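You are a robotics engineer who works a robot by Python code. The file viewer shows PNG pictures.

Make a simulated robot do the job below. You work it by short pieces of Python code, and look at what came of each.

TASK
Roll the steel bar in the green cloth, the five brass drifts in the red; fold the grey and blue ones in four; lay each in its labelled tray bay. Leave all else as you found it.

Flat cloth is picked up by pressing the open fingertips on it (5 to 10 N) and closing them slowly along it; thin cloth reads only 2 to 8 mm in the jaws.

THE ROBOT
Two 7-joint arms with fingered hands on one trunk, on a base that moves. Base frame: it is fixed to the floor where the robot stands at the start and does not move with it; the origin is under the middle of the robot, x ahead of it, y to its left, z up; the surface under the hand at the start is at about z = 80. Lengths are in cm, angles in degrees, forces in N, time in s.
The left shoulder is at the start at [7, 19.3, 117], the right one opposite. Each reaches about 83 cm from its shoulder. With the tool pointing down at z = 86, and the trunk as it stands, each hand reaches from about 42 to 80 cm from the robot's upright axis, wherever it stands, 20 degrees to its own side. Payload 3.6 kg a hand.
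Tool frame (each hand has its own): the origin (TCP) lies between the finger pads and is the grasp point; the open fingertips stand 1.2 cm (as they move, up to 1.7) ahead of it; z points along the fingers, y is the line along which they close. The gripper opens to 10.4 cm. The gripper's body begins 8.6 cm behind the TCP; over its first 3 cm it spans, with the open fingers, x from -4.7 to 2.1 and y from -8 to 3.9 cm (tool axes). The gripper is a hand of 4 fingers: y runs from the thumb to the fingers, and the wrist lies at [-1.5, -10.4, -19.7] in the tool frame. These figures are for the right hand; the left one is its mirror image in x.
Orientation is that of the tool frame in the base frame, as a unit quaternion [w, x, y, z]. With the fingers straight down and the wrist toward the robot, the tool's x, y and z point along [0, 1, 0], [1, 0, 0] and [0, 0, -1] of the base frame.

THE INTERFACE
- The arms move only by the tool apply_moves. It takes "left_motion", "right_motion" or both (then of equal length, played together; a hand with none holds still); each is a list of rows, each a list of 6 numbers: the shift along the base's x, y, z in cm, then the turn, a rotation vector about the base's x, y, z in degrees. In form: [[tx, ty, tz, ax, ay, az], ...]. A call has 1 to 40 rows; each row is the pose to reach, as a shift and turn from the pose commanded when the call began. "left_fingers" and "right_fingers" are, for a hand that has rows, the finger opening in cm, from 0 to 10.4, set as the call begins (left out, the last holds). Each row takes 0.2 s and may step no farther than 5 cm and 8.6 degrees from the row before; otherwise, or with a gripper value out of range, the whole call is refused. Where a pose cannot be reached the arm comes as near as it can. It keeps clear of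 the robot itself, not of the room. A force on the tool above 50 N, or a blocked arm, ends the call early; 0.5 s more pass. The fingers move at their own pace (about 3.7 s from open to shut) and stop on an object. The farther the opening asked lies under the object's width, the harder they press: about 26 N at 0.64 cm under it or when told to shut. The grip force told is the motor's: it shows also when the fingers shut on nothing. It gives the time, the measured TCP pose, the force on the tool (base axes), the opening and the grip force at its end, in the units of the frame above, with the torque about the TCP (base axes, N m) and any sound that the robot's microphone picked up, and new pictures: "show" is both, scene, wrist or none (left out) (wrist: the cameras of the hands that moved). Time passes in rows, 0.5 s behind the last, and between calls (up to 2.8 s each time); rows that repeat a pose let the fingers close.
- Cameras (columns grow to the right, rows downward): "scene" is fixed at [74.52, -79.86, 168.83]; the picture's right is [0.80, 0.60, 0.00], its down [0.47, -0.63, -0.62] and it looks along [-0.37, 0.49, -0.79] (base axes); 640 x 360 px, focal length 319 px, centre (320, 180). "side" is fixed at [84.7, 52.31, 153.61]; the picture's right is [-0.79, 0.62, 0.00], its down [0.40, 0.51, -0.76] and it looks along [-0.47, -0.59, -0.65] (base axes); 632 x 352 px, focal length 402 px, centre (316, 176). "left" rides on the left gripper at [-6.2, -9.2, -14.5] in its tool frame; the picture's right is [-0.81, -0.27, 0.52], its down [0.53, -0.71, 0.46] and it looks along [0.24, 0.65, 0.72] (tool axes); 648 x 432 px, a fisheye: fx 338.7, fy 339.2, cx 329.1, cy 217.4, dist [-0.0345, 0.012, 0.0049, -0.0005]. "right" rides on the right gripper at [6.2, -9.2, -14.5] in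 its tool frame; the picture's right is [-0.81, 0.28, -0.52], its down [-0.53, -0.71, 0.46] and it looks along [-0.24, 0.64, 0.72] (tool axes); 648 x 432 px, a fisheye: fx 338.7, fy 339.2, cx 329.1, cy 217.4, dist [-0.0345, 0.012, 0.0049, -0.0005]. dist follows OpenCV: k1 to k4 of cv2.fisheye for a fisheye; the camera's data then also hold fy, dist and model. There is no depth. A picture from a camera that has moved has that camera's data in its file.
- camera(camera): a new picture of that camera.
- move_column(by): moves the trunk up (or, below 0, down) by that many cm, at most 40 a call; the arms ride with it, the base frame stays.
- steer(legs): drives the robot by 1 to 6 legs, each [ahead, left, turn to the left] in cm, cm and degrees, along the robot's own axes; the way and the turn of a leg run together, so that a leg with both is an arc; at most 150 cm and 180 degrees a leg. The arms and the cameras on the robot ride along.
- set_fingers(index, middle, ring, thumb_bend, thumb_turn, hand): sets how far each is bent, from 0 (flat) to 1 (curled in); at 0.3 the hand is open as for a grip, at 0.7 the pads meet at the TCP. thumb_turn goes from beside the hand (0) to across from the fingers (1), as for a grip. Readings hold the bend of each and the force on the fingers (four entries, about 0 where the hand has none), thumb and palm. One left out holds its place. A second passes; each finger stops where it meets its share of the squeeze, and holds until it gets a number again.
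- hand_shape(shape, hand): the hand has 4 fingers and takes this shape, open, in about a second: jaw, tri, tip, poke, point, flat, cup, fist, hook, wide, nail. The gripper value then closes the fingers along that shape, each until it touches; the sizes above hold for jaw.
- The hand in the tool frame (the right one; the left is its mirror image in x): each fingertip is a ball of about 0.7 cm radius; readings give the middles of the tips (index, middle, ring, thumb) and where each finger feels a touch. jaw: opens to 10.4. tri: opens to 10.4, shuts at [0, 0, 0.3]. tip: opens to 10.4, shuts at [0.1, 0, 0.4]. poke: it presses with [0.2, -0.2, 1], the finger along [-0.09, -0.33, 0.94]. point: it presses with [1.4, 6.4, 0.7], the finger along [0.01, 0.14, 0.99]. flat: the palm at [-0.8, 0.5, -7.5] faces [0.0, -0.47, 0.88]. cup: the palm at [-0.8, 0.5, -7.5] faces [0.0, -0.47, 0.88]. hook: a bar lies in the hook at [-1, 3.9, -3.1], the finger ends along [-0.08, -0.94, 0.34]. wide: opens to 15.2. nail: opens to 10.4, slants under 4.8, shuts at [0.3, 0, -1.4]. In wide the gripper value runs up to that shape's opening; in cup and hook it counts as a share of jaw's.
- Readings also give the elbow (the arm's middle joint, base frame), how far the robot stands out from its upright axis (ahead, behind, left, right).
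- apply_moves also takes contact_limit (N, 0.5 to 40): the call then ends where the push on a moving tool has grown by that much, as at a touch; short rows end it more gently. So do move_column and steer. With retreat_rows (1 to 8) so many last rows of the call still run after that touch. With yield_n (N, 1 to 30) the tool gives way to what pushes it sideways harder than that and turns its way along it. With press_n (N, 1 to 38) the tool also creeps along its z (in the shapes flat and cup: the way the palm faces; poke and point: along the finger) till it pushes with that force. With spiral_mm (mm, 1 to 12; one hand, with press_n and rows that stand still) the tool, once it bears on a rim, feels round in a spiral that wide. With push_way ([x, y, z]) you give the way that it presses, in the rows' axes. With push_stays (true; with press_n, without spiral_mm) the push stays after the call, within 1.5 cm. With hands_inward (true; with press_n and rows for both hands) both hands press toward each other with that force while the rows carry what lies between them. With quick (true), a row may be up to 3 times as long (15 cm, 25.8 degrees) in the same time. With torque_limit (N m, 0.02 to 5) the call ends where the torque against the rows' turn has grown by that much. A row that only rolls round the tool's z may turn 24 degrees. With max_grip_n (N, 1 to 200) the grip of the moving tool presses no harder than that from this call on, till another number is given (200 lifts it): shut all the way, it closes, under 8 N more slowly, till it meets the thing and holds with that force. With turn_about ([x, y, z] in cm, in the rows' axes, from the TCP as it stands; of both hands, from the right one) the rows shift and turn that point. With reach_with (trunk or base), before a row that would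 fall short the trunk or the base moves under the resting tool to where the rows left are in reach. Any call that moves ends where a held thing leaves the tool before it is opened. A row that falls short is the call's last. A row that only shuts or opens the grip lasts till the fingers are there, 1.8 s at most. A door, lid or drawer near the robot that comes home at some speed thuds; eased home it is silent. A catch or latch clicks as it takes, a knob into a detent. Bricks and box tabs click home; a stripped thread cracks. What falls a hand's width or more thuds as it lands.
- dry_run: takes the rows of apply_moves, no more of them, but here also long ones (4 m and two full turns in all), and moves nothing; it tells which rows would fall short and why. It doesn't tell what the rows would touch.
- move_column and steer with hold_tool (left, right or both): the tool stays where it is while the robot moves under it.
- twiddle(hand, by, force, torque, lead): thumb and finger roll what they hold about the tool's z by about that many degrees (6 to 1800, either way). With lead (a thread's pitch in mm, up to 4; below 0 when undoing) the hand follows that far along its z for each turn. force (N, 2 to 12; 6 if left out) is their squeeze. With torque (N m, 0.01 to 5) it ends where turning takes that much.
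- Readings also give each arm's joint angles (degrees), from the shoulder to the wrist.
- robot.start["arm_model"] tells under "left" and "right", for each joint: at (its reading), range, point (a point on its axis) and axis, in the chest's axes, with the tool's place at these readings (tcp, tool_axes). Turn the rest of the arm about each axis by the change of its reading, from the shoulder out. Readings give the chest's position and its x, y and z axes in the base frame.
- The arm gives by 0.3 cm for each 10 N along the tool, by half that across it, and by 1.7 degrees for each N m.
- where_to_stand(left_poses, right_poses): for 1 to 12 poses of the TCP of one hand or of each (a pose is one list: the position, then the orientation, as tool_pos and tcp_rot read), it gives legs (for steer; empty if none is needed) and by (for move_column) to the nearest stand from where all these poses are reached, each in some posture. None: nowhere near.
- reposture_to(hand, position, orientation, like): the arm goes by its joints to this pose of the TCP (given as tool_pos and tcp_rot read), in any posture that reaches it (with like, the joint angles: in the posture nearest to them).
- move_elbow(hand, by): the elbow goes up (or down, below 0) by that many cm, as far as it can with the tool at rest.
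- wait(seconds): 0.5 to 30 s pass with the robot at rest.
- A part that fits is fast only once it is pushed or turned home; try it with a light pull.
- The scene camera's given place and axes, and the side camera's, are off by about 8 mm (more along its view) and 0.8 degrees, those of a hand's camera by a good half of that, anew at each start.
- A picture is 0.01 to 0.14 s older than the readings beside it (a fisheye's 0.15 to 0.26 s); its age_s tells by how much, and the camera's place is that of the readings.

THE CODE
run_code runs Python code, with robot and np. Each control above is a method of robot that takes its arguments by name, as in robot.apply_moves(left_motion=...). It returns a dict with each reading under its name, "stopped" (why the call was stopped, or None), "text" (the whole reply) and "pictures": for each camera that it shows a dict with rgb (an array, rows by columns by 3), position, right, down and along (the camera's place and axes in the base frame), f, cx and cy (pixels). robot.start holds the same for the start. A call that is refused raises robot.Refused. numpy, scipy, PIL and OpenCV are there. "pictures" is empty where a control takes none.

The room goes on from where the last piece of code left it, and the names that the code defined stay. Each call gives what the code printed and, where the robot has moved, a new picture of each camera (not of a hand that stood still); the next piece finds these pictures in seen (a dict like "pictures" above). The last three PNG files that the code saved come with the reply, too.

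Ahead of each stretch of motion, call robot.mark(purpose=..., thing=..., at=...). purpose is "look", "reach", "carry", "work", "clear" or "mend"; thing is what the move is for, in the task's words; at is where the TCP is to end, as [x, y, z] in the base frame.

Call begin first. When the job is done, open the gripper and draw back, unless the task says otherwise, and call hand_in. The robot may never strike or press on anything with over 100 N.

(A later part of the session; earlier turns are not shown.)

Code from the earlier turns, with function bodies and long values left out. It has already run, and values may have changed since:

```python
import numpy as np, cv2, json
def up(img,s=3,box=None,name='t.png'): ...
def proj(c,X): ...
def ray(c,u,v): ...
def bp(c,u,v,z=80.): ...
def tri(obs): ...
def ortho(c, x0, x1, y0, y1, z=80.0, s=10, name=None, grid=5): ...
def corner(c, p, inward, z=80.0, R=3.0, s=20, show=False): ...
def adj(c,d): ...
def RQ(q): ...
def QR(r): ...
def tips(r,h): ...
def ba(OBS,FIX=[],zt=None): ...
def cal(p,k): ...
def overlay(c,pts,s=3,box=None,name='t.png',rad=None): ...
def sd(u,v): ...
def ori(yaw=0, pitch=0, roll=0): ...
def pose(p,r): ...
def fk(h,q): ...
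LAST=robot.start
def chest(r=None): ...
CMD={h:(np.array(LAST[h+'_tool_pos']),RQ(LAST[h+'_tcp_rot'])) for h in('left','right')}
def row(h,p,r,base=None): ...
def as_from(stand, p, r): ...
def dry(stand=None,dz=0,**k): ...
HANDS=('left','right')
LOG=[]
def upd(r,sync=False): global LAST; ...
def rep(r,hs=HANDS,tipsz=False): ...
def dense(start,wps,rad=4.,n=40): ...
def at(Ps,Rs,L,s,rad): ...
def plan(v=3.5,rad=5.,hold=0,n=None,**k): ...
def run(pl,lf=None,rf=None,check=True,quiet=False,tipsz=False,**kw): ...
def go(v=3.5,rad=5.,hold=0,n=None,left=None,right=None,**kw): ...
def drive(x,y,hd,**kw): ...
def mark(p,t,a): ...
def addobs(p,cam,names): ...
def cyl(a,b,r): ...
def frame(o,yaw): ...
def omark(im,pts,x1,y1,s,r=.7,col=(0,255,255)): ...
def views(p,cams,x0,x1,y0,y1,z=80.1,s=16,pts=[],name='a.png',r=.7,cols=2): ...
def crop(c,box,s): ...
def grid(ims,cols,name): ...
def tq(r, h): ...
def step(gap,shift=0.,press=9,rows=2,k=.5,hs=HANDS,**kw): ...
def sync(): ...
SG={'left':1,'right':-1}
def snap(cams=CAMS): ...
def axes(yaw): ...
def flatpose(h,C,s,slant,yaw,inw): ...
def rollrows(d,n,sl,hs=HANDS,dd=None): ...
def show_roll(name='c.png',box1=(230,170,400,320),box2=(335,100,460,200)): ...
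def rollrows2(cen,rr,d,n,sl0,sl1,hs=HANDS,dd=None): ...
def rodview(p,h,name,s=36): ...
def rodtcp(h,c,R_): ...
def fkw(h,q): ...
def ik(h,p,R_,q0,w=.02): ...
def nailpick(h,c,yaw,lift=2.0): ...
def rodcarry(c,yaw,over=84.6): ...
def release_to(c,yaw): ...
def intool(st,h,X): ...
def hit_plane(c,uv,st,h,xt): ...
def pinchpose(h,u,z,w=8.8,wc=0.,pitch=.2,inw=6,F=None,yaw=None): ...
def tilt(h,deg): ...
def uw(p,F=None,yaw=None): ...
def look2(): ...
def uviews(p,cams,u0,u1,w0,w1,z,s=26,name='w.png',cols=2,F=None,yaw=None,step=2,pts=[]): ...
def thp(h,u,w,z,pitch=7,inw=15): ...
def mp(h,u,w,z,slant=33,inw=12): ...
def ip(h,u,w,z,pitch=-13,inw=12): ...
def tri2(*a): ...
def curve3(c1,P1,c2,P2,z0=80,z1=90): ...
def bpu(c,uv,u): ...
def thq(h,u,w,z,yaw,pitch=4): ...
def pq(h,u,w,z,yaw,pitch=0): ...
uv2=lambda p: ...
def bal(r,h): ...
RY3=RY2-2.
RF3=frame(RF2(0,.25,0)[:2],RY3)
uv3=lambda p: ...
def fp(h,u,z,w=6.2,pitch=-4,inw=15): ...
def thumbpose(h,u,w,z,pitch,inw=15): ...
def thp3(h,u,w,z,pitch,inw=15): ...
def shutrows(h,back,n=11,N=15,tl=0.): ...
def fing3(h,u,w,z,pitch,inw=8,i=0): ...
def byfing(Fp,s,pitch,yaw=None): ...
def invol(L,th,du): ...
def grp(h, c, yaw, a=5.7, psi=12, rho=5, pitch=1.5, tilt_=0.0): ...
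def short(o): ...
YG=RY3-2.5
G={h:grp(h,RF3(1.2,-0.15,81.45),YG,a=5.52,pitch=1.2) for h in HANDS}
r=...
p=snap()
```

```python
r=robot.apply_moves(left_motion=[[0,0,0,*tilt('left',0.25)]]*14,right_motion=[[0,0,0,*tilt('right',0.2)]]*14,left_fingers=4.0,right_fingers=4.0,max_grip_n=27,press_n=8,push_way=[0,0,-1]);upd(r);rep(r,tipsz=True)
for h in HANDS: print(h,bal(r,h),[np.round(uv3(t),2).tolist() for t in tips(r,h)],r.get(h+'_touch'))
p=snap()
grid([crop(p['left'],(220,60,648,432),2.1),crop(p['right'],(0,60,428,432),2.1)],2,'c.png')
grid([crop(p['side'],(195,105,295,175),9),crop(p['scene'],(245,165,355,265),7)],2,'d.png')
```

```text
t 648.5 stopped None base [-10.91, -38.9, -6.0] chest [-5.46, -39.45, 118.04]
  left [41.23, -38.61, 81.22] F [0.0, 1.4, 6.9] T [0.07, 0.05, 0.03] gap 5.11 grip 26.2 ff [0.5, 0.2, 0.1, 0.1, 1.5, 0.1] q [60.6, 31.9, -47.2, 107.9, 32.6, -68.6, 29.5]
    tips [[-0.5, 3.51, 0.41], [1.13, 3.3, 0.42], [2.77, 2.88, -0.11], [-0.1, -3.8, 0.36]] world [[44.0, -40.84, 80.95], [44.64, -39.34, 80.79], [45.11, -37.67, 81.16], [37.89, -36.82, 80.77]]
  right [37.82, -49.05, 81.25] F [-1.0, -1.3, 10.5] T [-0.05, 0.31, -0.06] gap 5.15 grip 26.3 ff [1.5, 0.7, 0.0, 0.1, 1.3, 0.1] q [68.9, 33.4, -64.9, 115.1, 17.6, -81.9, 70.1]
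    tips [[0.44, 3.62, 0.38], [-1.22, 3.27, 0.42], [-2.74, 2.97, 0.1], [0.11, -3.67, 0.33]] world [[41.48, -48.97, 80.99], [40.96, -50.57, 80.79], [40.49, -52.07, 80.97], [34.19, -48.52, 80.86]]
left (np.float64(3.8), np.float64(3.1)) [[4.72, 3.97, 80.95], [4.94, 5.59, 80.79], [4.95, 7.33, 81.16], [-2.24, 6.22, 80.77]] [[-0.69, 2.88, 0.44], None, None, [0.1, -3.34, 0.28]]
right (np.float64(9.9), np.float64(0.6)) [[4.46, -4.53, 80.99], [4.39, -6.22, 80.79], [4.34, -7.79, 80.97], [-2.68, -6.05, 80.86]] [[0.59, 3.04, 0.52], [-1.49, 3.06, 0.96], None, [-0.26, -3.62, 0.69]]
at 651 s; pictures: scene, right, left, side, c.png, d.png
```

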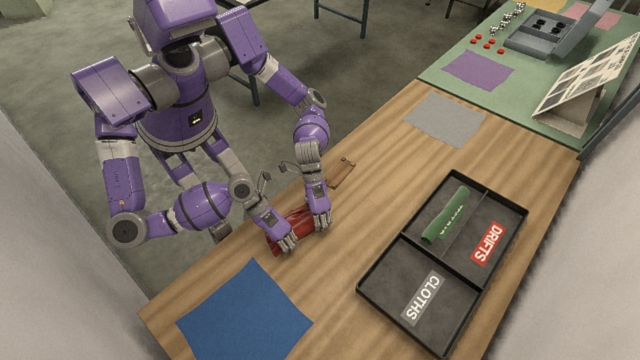

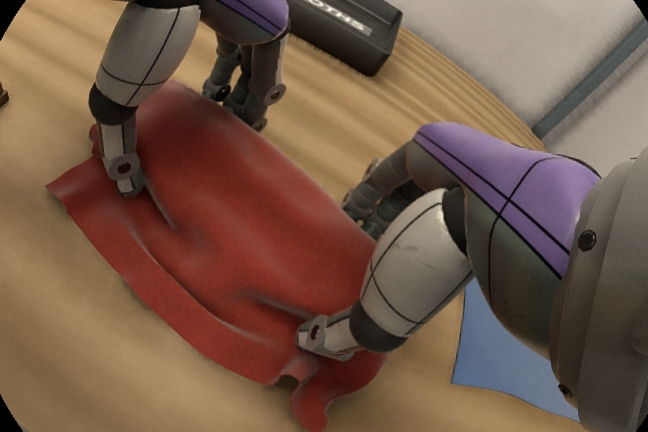

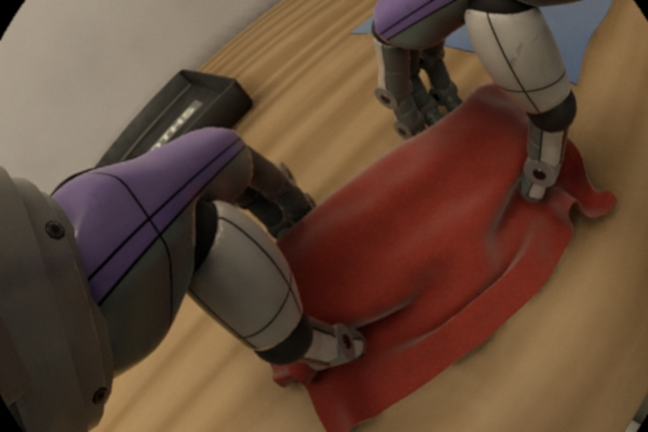

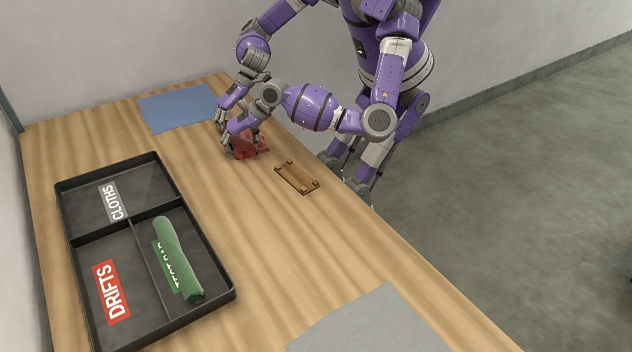

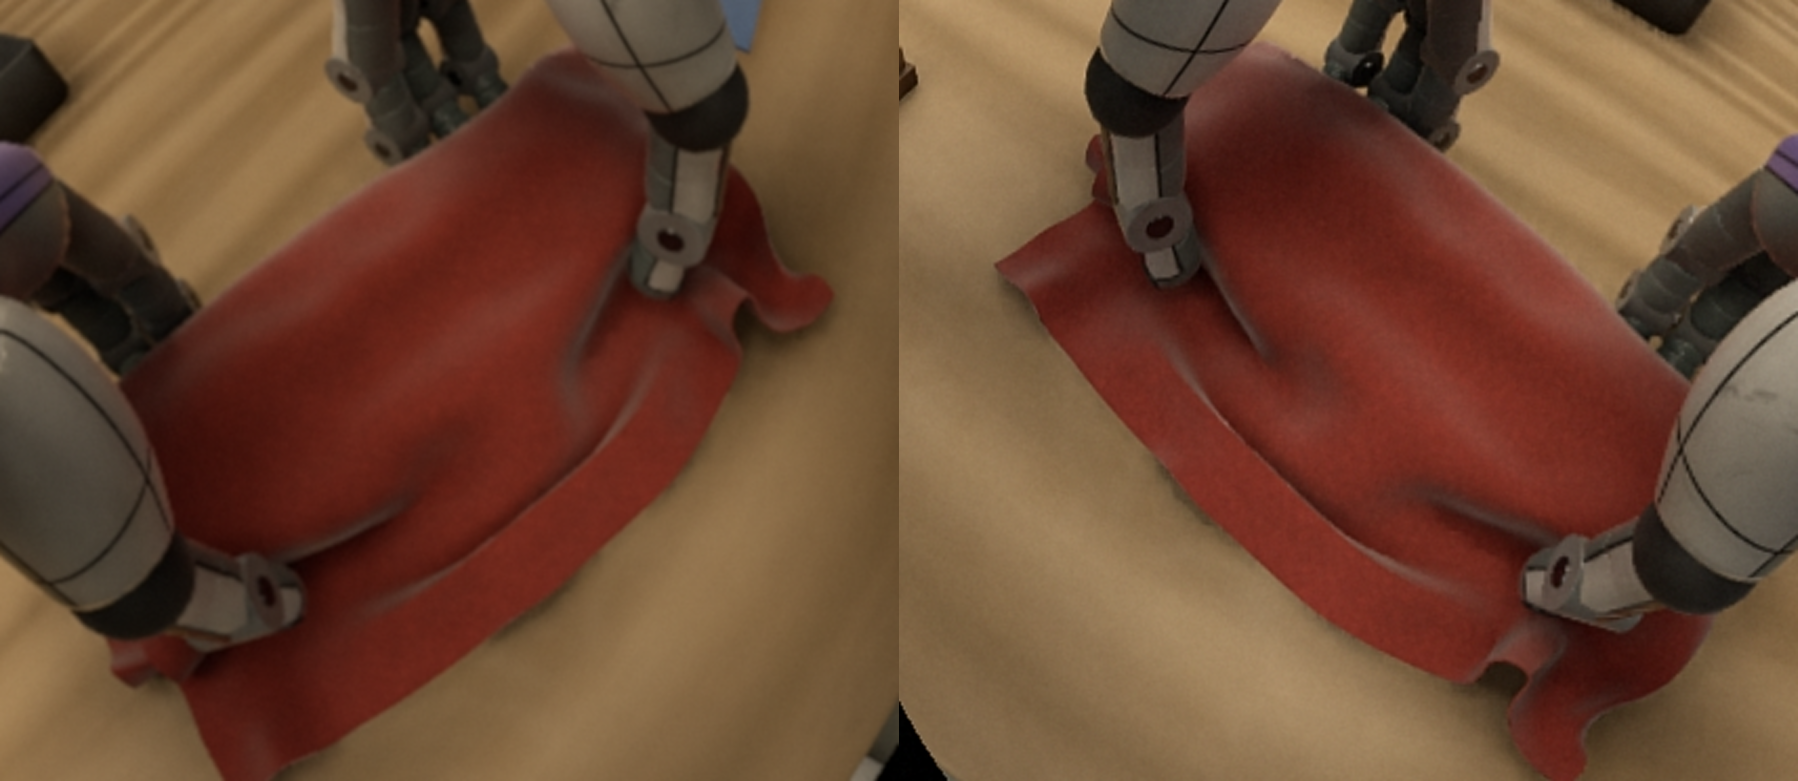

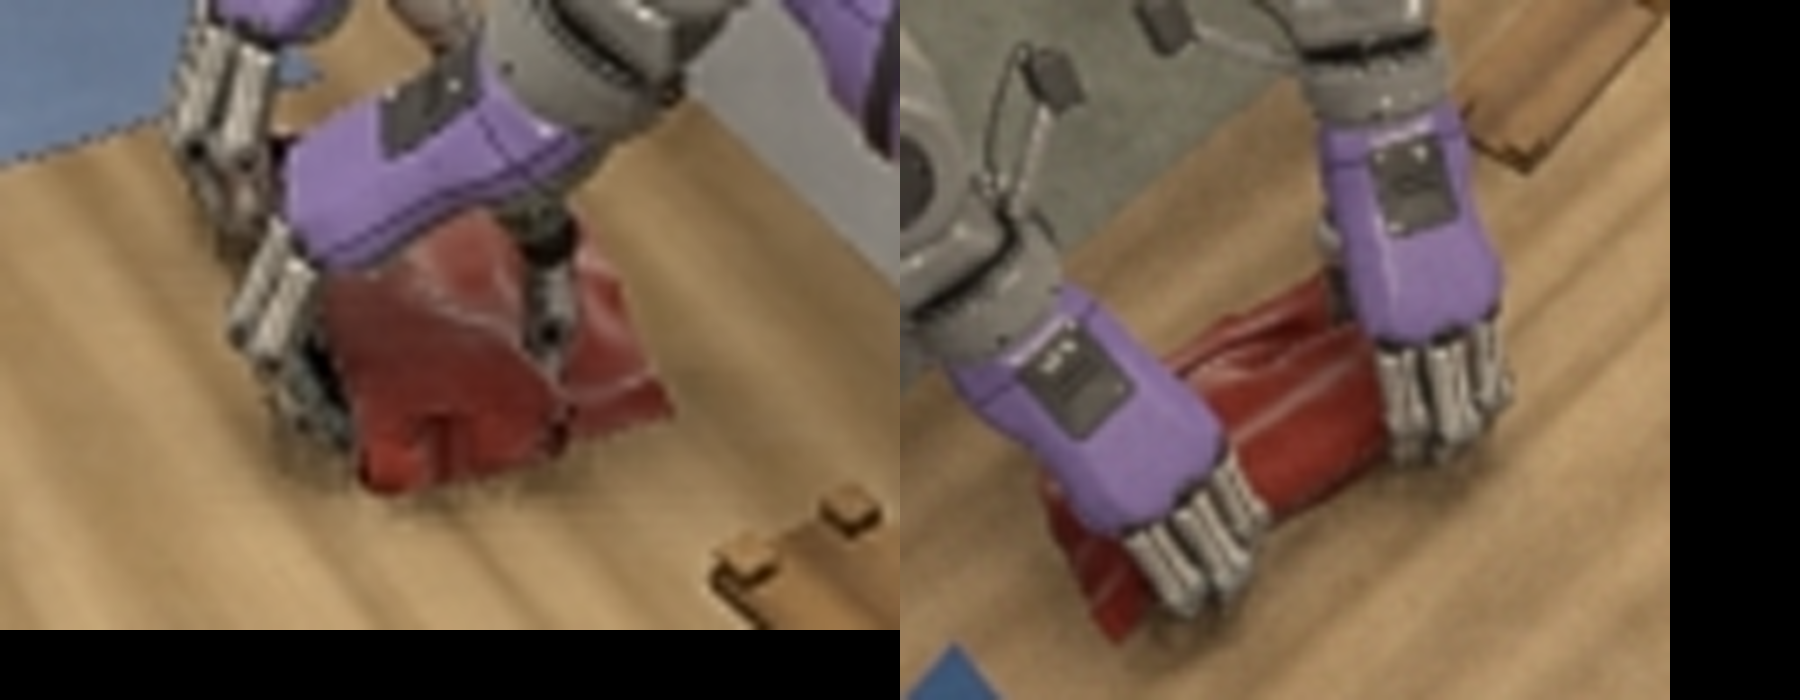

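```python
mark('carry','red cloth roll with the five brass drifts',[37.8,-49.05,81.8])
fr=[.12,.25,.38,.52,.66,.8,.92,1,1,1,1,1]
tr=np.array(tilt('right',0.35))
r=robot.apply_moves(left_motion=[[0,0,0.95*f,0,0,0] for f in fr],right_motion=[[0,0,1.05*f,*(tr*min(1,2.5*f))] for f in fr]);upd(r);rep(r,tipsz=True)
for h in HANDS: print(h,r.get(h+'_mean force'),bal(r,h),[np.round(uv3(t),2).tolist() for t in tips(r,h)],r.get(h+'_touch'))
p=snap();P0=p
grid([crop(p['left'],(220,60,648,432),2.1),crop(p['right'],(0,60,428,432),2.1)],2,'c.png')
grid([crop(p['side'],(195,105,295,175),9),crop(p['scene'],(245,165,355,265),7)],2,'d.png')
```

```text
t 654.2 stopped None base [-10.91, -38.89, -6.0] chest [-5.53, -39.44, 118.05]
  left [41.27, -38.75, 82.53] F [-1.6, 0.0, 13.6] T [0.18, 0.26, 0.04] gap 2.95 grip 1.2 ff [0.2, 0.4, 0.1, 0.0, 4.0, 0.1] q [61.7, 31.8, -46.7, 108.9, 33.7, -70.4, 29.7]
    tips [[-0.66, 2.34, 0.35], [1.05, 2.04, 0.37], [2.66, 1.64, 0.11], [-0.21, -2.08, 0.2]] world [[42.95, -40.53, 82.31], [43.55, -38.91, 82.13], [44.03, -37.3, 82.23], [39.36, -37.9, 82.29]]
  right [37.86, -48.94, 82.65] F [0.3, 0.5, 13.0] T [0.03, 0.27, -0.06] gap 2.99 grip 0.9 ff [0.5, 0.2, 0.0, 0.0, 6.8, 0.0] q [70.0, 33.3, -63.7, 116.1, 19.7, -83.7, 69.5]
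    tips [[0.58, 2.31, 0.37], [-1.13, 2.04, 0.32], [-2.83, 1.53, 0.06], [0.19, -2.04, 0.19]] world [[40.23, -48.57, 82.37], [39.78, -50.24, 82.26], [39.09, -51.9, 82.35], [35.86, -48.52, 82.45]]
left [2.15, -0.4, 13.29] (np.float64(13.3), np.float64(0.3)) [[3.62, 3.99, 82.31], [3.77, 5.71, 82.13], [3.8, 7.39, 82.23], [-0.53, 5.57, 82.29]] [None, [0.96, 1.43, 0.8], None, [0.43, -2.21, 1.13]]
right [1.67, -0.9, 12.41] (np.float64(14.1), np.float64(-1.1)) [[3.15, -4.49, 82.37], [3.17, -6.21, 82.26], [2.95, -7.99, 82.35], [-1.08, -5.61, 82.45]] [[0.73, 1.74, 0.79], None, None, [-0.3, -2.19, 1.13]]
at 656 s; pictures: scene, right, left, side, c.png, d.png
```

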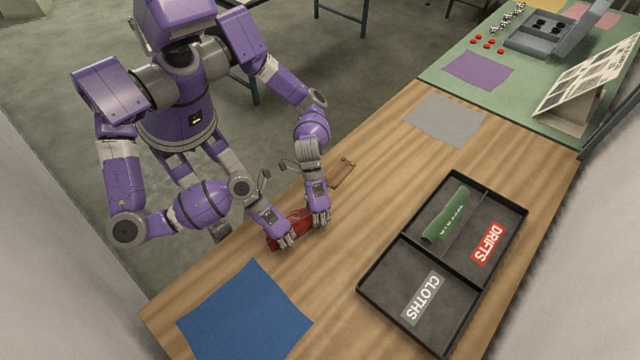

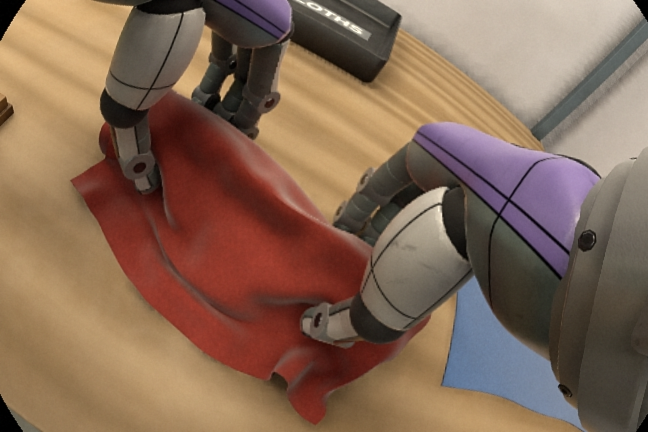

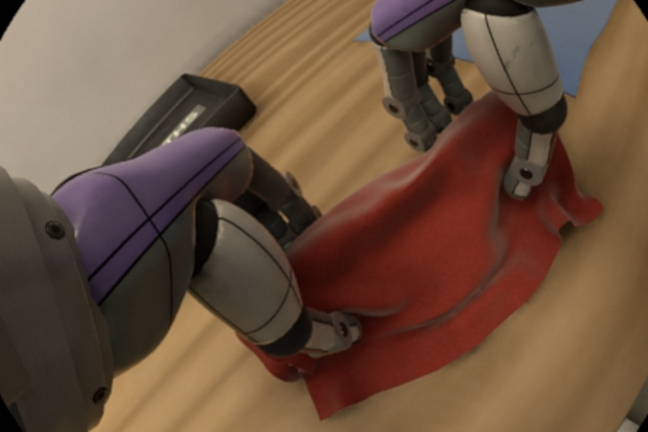

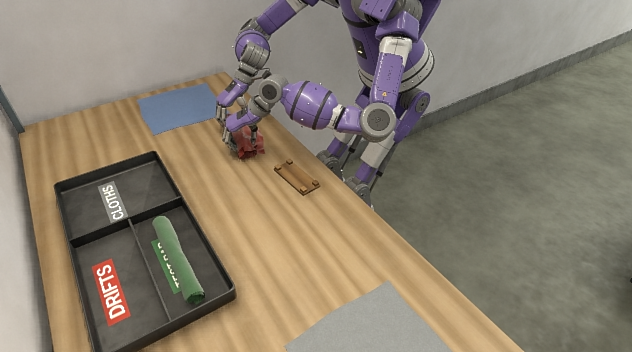

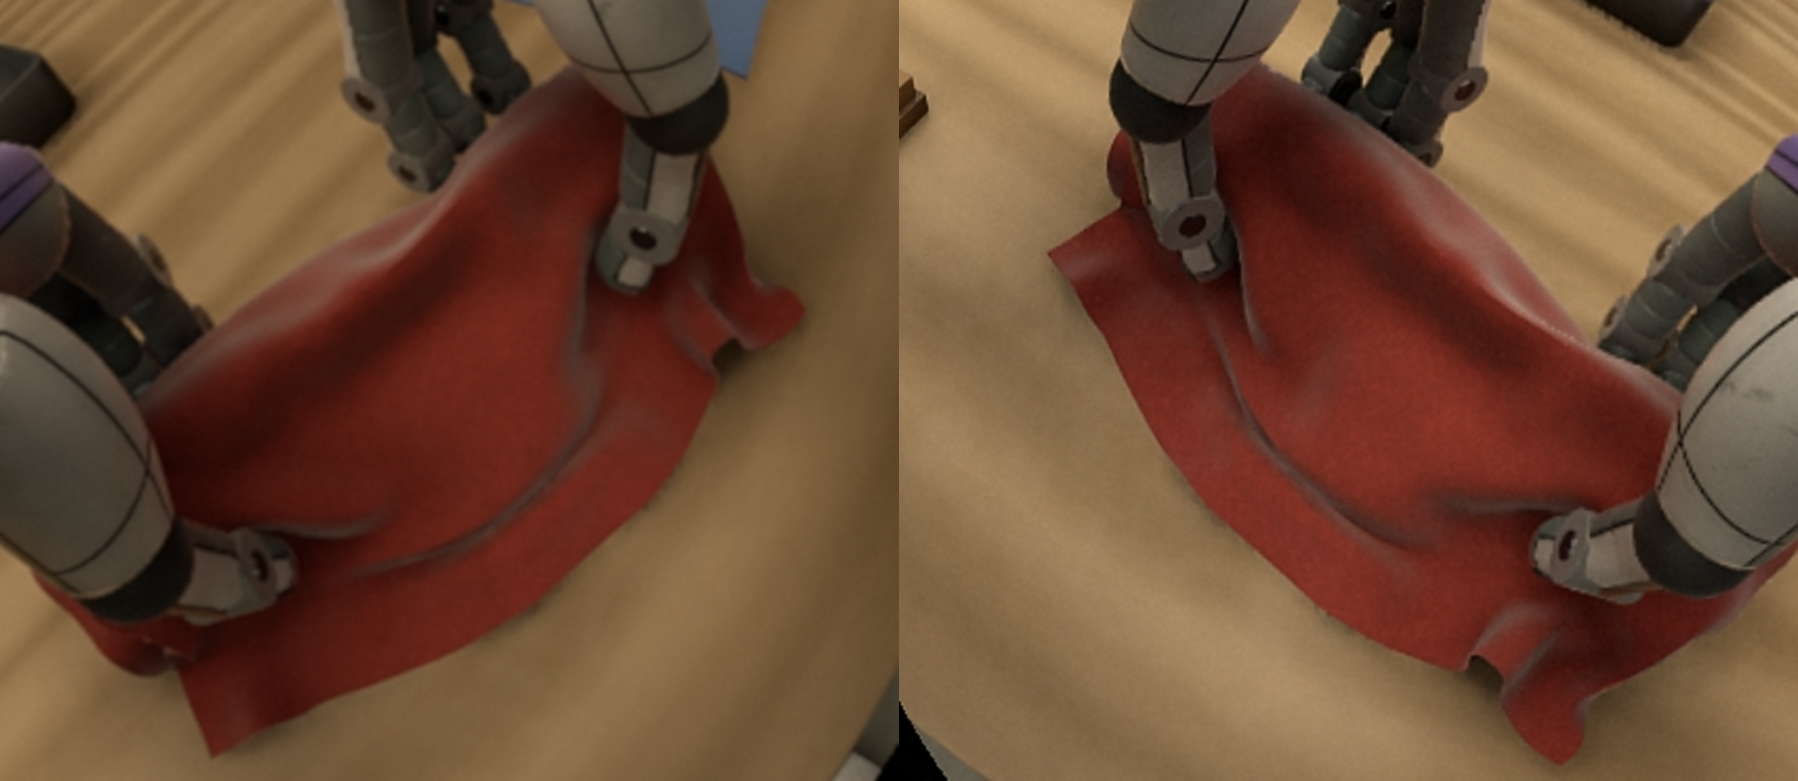

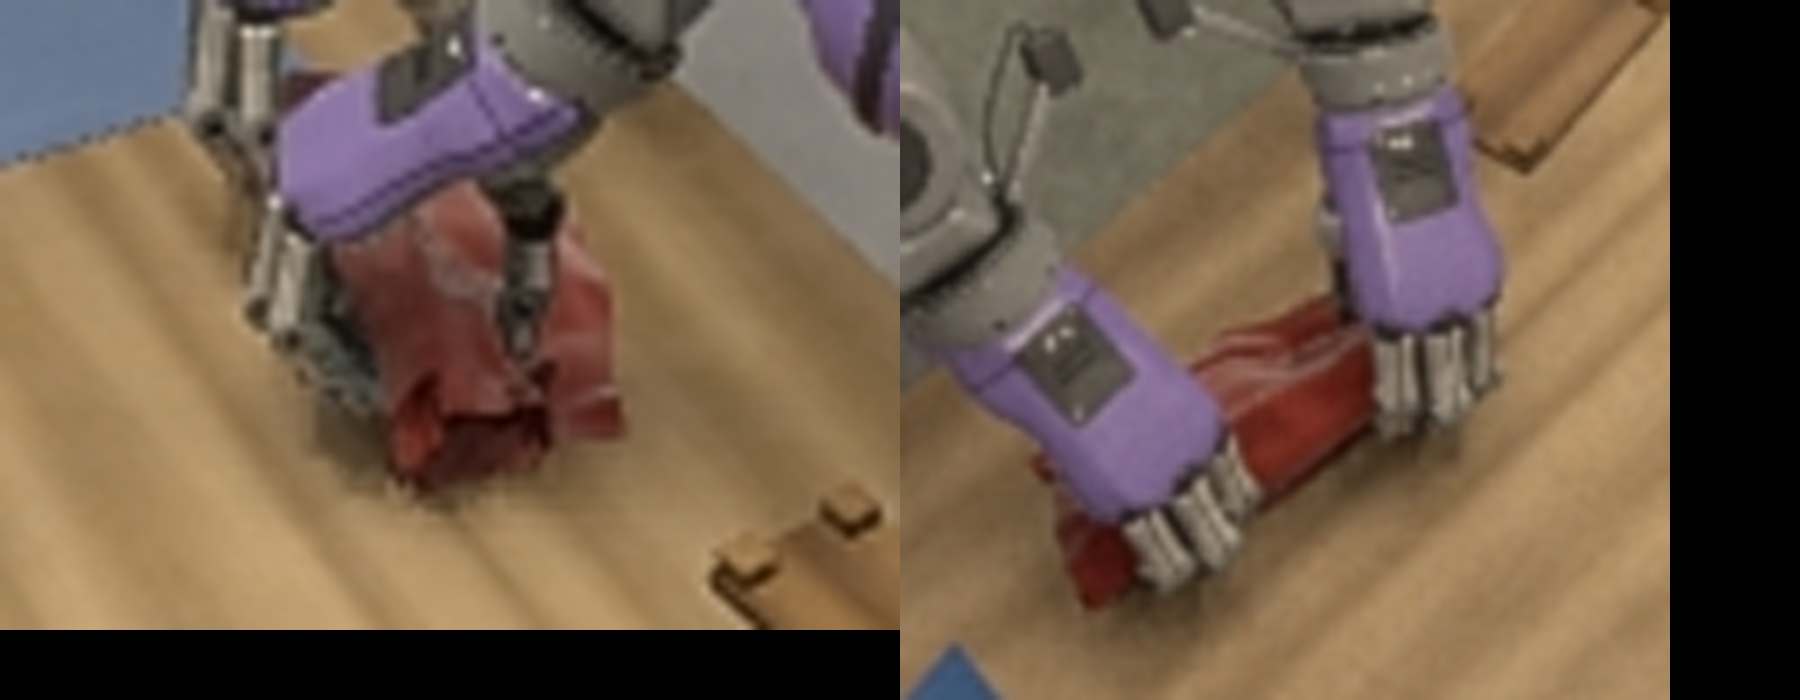

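```python
mark('mend','red cloth roll with the five brass drifts',[37.86,-48.94,82.6])
r=robot.apply_moves(left_motion=[[0,0,0,*tilt('left',0.7)]]*10,right_motion=[[0,0,0,*tilt('right',0.8)]]*10,left_fingers=1.8,right_fingers=1.8,max_grip_n=27,press_n=7,push_way=[0,0,-1]);upd(r);rep(r,tipsz=True)
for h in HANDS: print(h,r.get(h+'_mean force'),bal(r,h),[np.round(uv3(t),2).tolist() for t in tips(r,h)],r.get(h+'_touch'))
p=snap();P0=p
grid([crop(p['left'],(220,60,648,432),2.1),crop(p['right'],(0,60,428,432),2.1)],2,'c.png')
grid([crop(p['side'],(215,120,285,170),13),crop(p['scene'],(255,195,345,265),9)],2,'d.png')
```

```text
t 658.8 stopped None base [-10.91, -38.9, -6.0] chest [-5.47, -39.45, 118.04]
  left [41.22, -38.7, 82.42] F [-1.0, 0.8, 6.9] T [0.11, 0.19, 0.01] gap 3.2 grip 5.2 ff [0.3, 0.1, 0.1, 0.1, 0.4, 0.1] q [62.3, 31.4, -46.9, 108.4, 34.1, -71.7, 29.7]
    tips [[-0.66, 2.34, 0.35], [1.05, 2.04, 0.37], [2.66, 1.64, 0.11], [-0.18, -2.69, 0.29]] world [[42.9, -40.47, 82.15], [43.5, -38.85, 81.97], [43.97, -37.24, 82.09], [38.79, -37.53, 82.13]]
  right [37.75, -48.9, 82.51] F [-1.4, 0.6, 7.3] T [-0.03, 0.03, -0.09] gap 2.92 grip 5.1 ff [0.3, 0.0, 0.1, 0.0, 0.2, 0.0] q [69.8, 33.3, -63.5, 116.1, 20.2, -83.6, 69.5]
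    tips [[0.57, 2.19, 0.42], [-1.14, 2.05, 0.38], [-2.86, 1.53, -0.07], [0.2, -2.62, 0.3]] world [[39.99, -48.53, 82.15], [39.68, -50.21, 82.03], [38.97, -51.9, 82.31], [35.17, -48.4, 82.22]]
left [-1.15, 0.57, 7.67] (np.float64(6.7), np.float64(0.2)) [[3.56, 4.03, 82.15], [3.7, 5.75, 81.97], [3.73, 7.43, 82.09], [-1.18, 5.78, 82.13]] None
right [-1.78, 0.55, 7.56] (np.float64(4.6), np.float64(2.7)) [[2.91, -4.5, 82.15], [3.06, -6.21, 82.03], [2.83, -8.03, 82.31], [-1.77, -5.67, 82.22]] [[0.54, 1.88, 0.93], None, None, None]
at 661 s; pictures: scene, right, side, c.png, d.png
```

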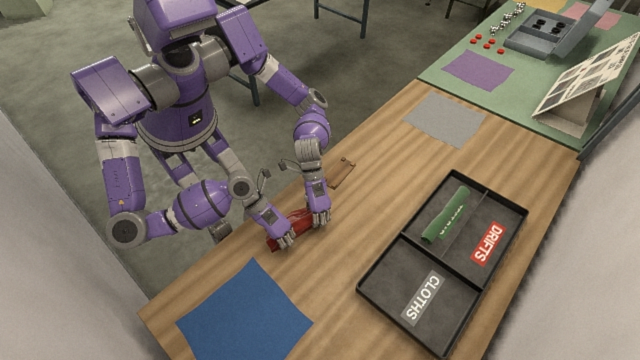

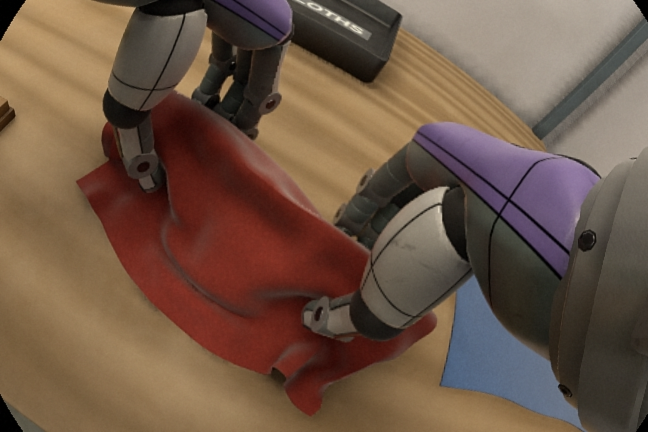

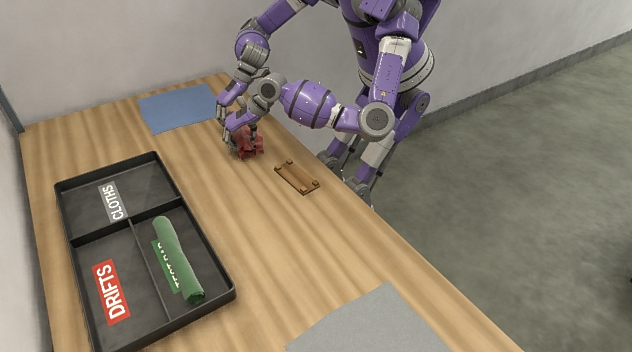

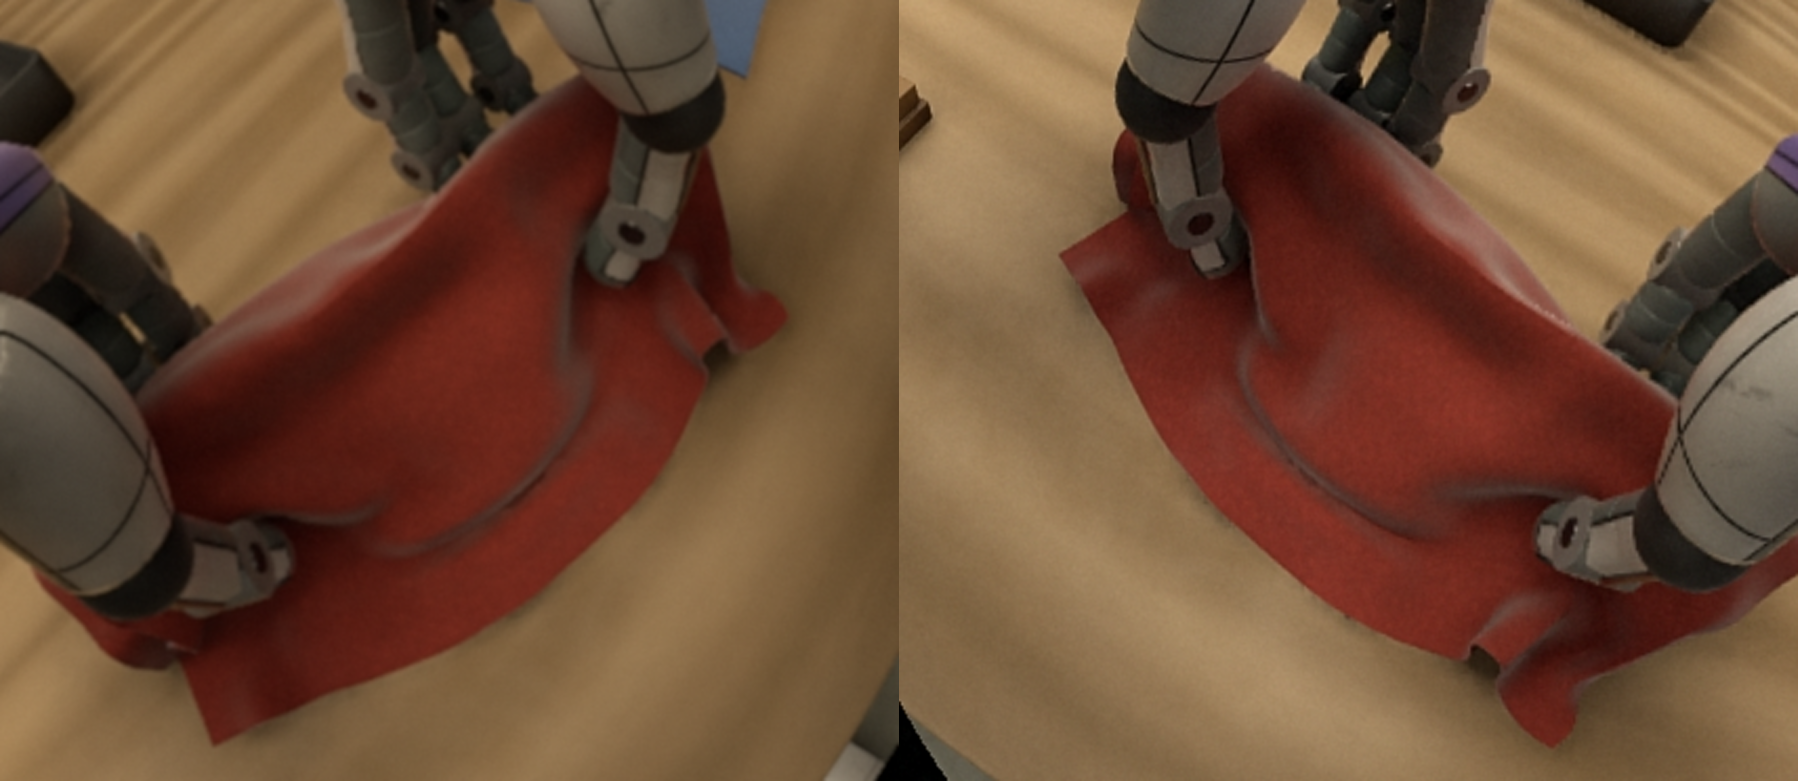

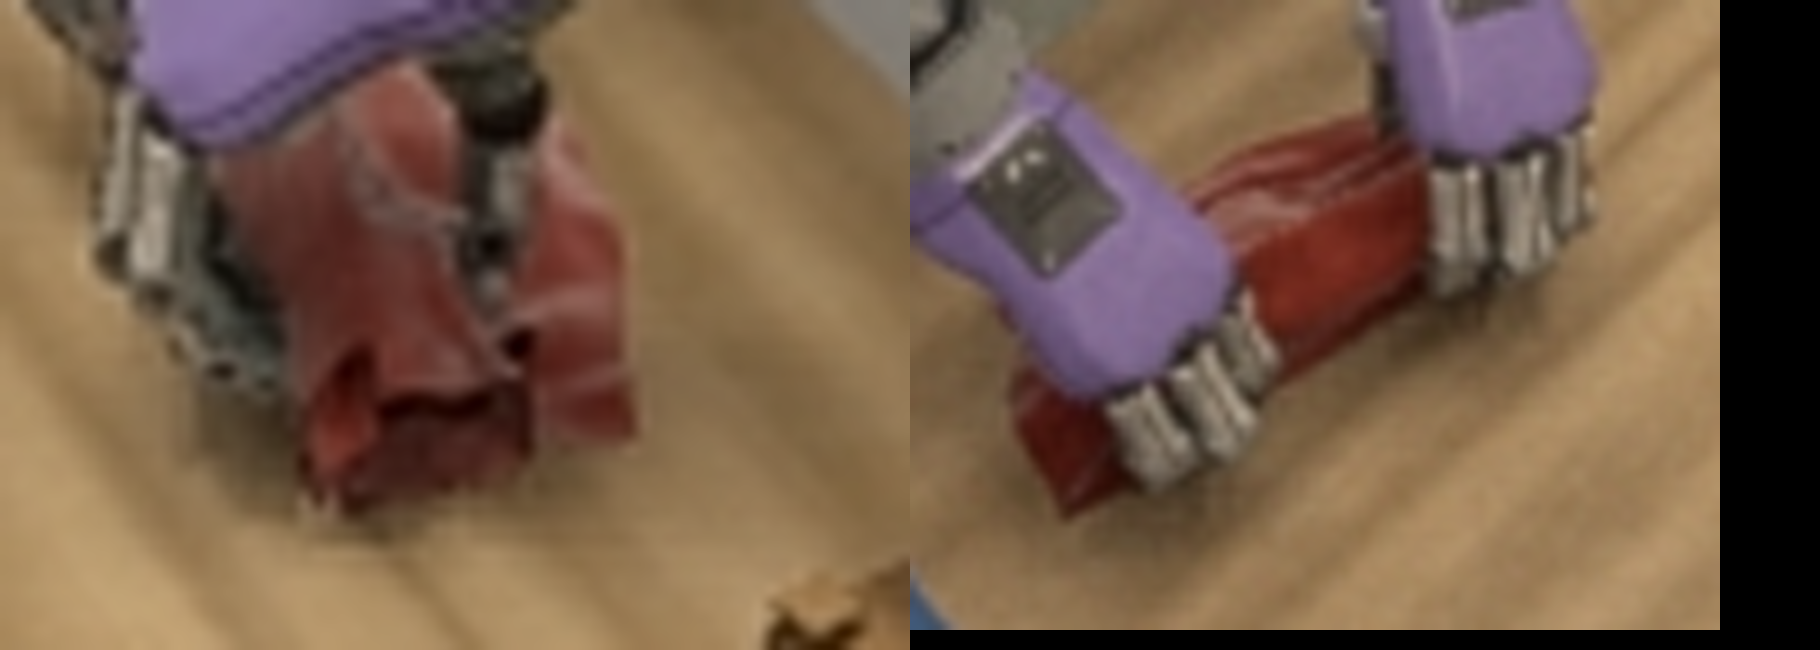

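```python
mark('clear','red cloth roll with the five brass drifts',RF3(0.9,-5.7,87))
sync()
def bythumb(h,u,w,z,s,pitch):
    _,R=grp(h,[0,0,0],YG,pitch=pitch);return RF3(u,w,z)-R.apply([0,-s,0.3]),R
pl={}
for h in HANDS:
    t=uv3(tips(LAST,h)[3]);pl[h]=[bythumb(h,t[0]+du,t[1]+dw*SG[h],z,s,pt) for du,dw,z,s,pt in ((-.15,0,81.95,2.7,4),(-.45,.05,81.6,2.95,8),(-.75,.1,81.15,3.2,12),(-1.1,.15,80.85,3.45,14),(-1.6,.2,80.8,3.6,14),(-2.1,.25,80.8,3.6,14),(-2.3,.3,81.3,3.6,13),(-2.2,.3,83,3.6,8),(-2,.3,85,3.6,4))]
    pl[h].append(grp(h,RF3(1.0,-0.15,87.2),YG,a=5.55,pitch=0.5))
r=run(pl,lf=5.6,rf=5.6,check=False,contact_limit=12)
if not r['stopped']:
    for h in HANDS:
        r=robot.hand_shape(shape='nail',hand=h);upd(r)
    G={h:grp(h,RF3(1.0,-0.15,84.6),YG,a=5.55,pitch=0.5) for h in HANDS}
    mark('reach','red cloth roll with the five brass drifts',G['right'][0]-[0,0,5.3])
    r=go(left=[G['left']],right=[G['right']],n=7,lf=5.6,rf=4.8,check=False,tipsz=True)
    print(r['left_bend'],r['right_bend'])
p=snap()
grid([crop(p['left'],(220,0,648,432),2.1),crop(p['right'],(0,0,428,432),2.1)],2,'c.png')
grid([crop(p['side'],(205,110,285,170),11),crop(p['scene'],(255,185,345,265),9)],2,'d.png')
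uviews(p,['right','left','scene','side'],-9,8,-14,14,81.0,s=25,name='w.png',cols=2,F=RF3,yaw=RY3)
```

```text
t 665.6 stopped None base [-10.91, -38.9, -6.0] chest [-5.35, -39.46, 118.02]
  left [41.08, -38.45, 86.71] F [0.1, 0.1, 0.2] T [0.01, 0.02, -0.01] gap 5.65 grip 0.0 ff [0.0, 0.0, 0.1, 0.0, 0.0, 0.0] q [65.5, 31.7, -44.4, 112.9, 36.9, -78.6, 31.2]
  right [37.63, -49.27, 86.67] F [-0.4, 0.0, 0.1] T [-0.02, -0.04, -0.01] gap 5.51 grip 0.0 ff [0.0, 0.0, 0.0, 0.0, 0.0, 0.0] q [73.0, 33.1, -60.4, 120.2, 24.3, -90.6, 67.6]
t 669.8 stopped None base [-10.91, -38.9, -6.0] chest [-5.35, -39.46, 118.02]
  left [41.12, -38.47, 84.16] F [0.2, -0.1, 0.5] T [0.05, 0.04, 0.0] gap 5.62 grip 0.1 ff [0.1, 0.1, 0.1, 0.1, 0.0, 0.0] q [63.0, 31.6, -45.4, 110.8, 34.7, -74.9, 30.3]
    tips [[-0.03, 3.47, -0.76], [0.91, -0.41, -4.68], [2.52, -0.71, -5.63], [0.01, -3.64, -0.82]] world [[44.15, -40.16, 84.94], [41.38, -37.12, 88.74], [41.95, -35.51, 89.55], [37.99, -36.6, 84.95]]
  right [37.64, -49.26, 84.04] F [-0.3, 0.1, 0.3] T [-0.03, -0.03, -0.01] gap 4.61 grip 0.0 ff [0.0, 0.1, 0.1, 0.1, 0.0, 0.0] q [70.4, 33.1, -61.7, 118.1, 21.2, -87.0, 67.8]
    tips [[0.12, 3.01, -1.34], [-0.9, -0.37, -4.65], [-2.46, -0.73, -5.57], [0.08, -2.99, -1.4]] world [[40.63, -49.54, 85.4], [37.12, -50.47, 88.6], [36.6, -52.06, 89.4], [34.65, -48.99, 85.42]]
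[0.53, 0.93, 0.95, 0.38, 1.0] [0.61, 0.93, 0.95, 0.39, 1.0]
at 670 s; pictures: scene, right, left, side, c.png, d.png, w.png
```

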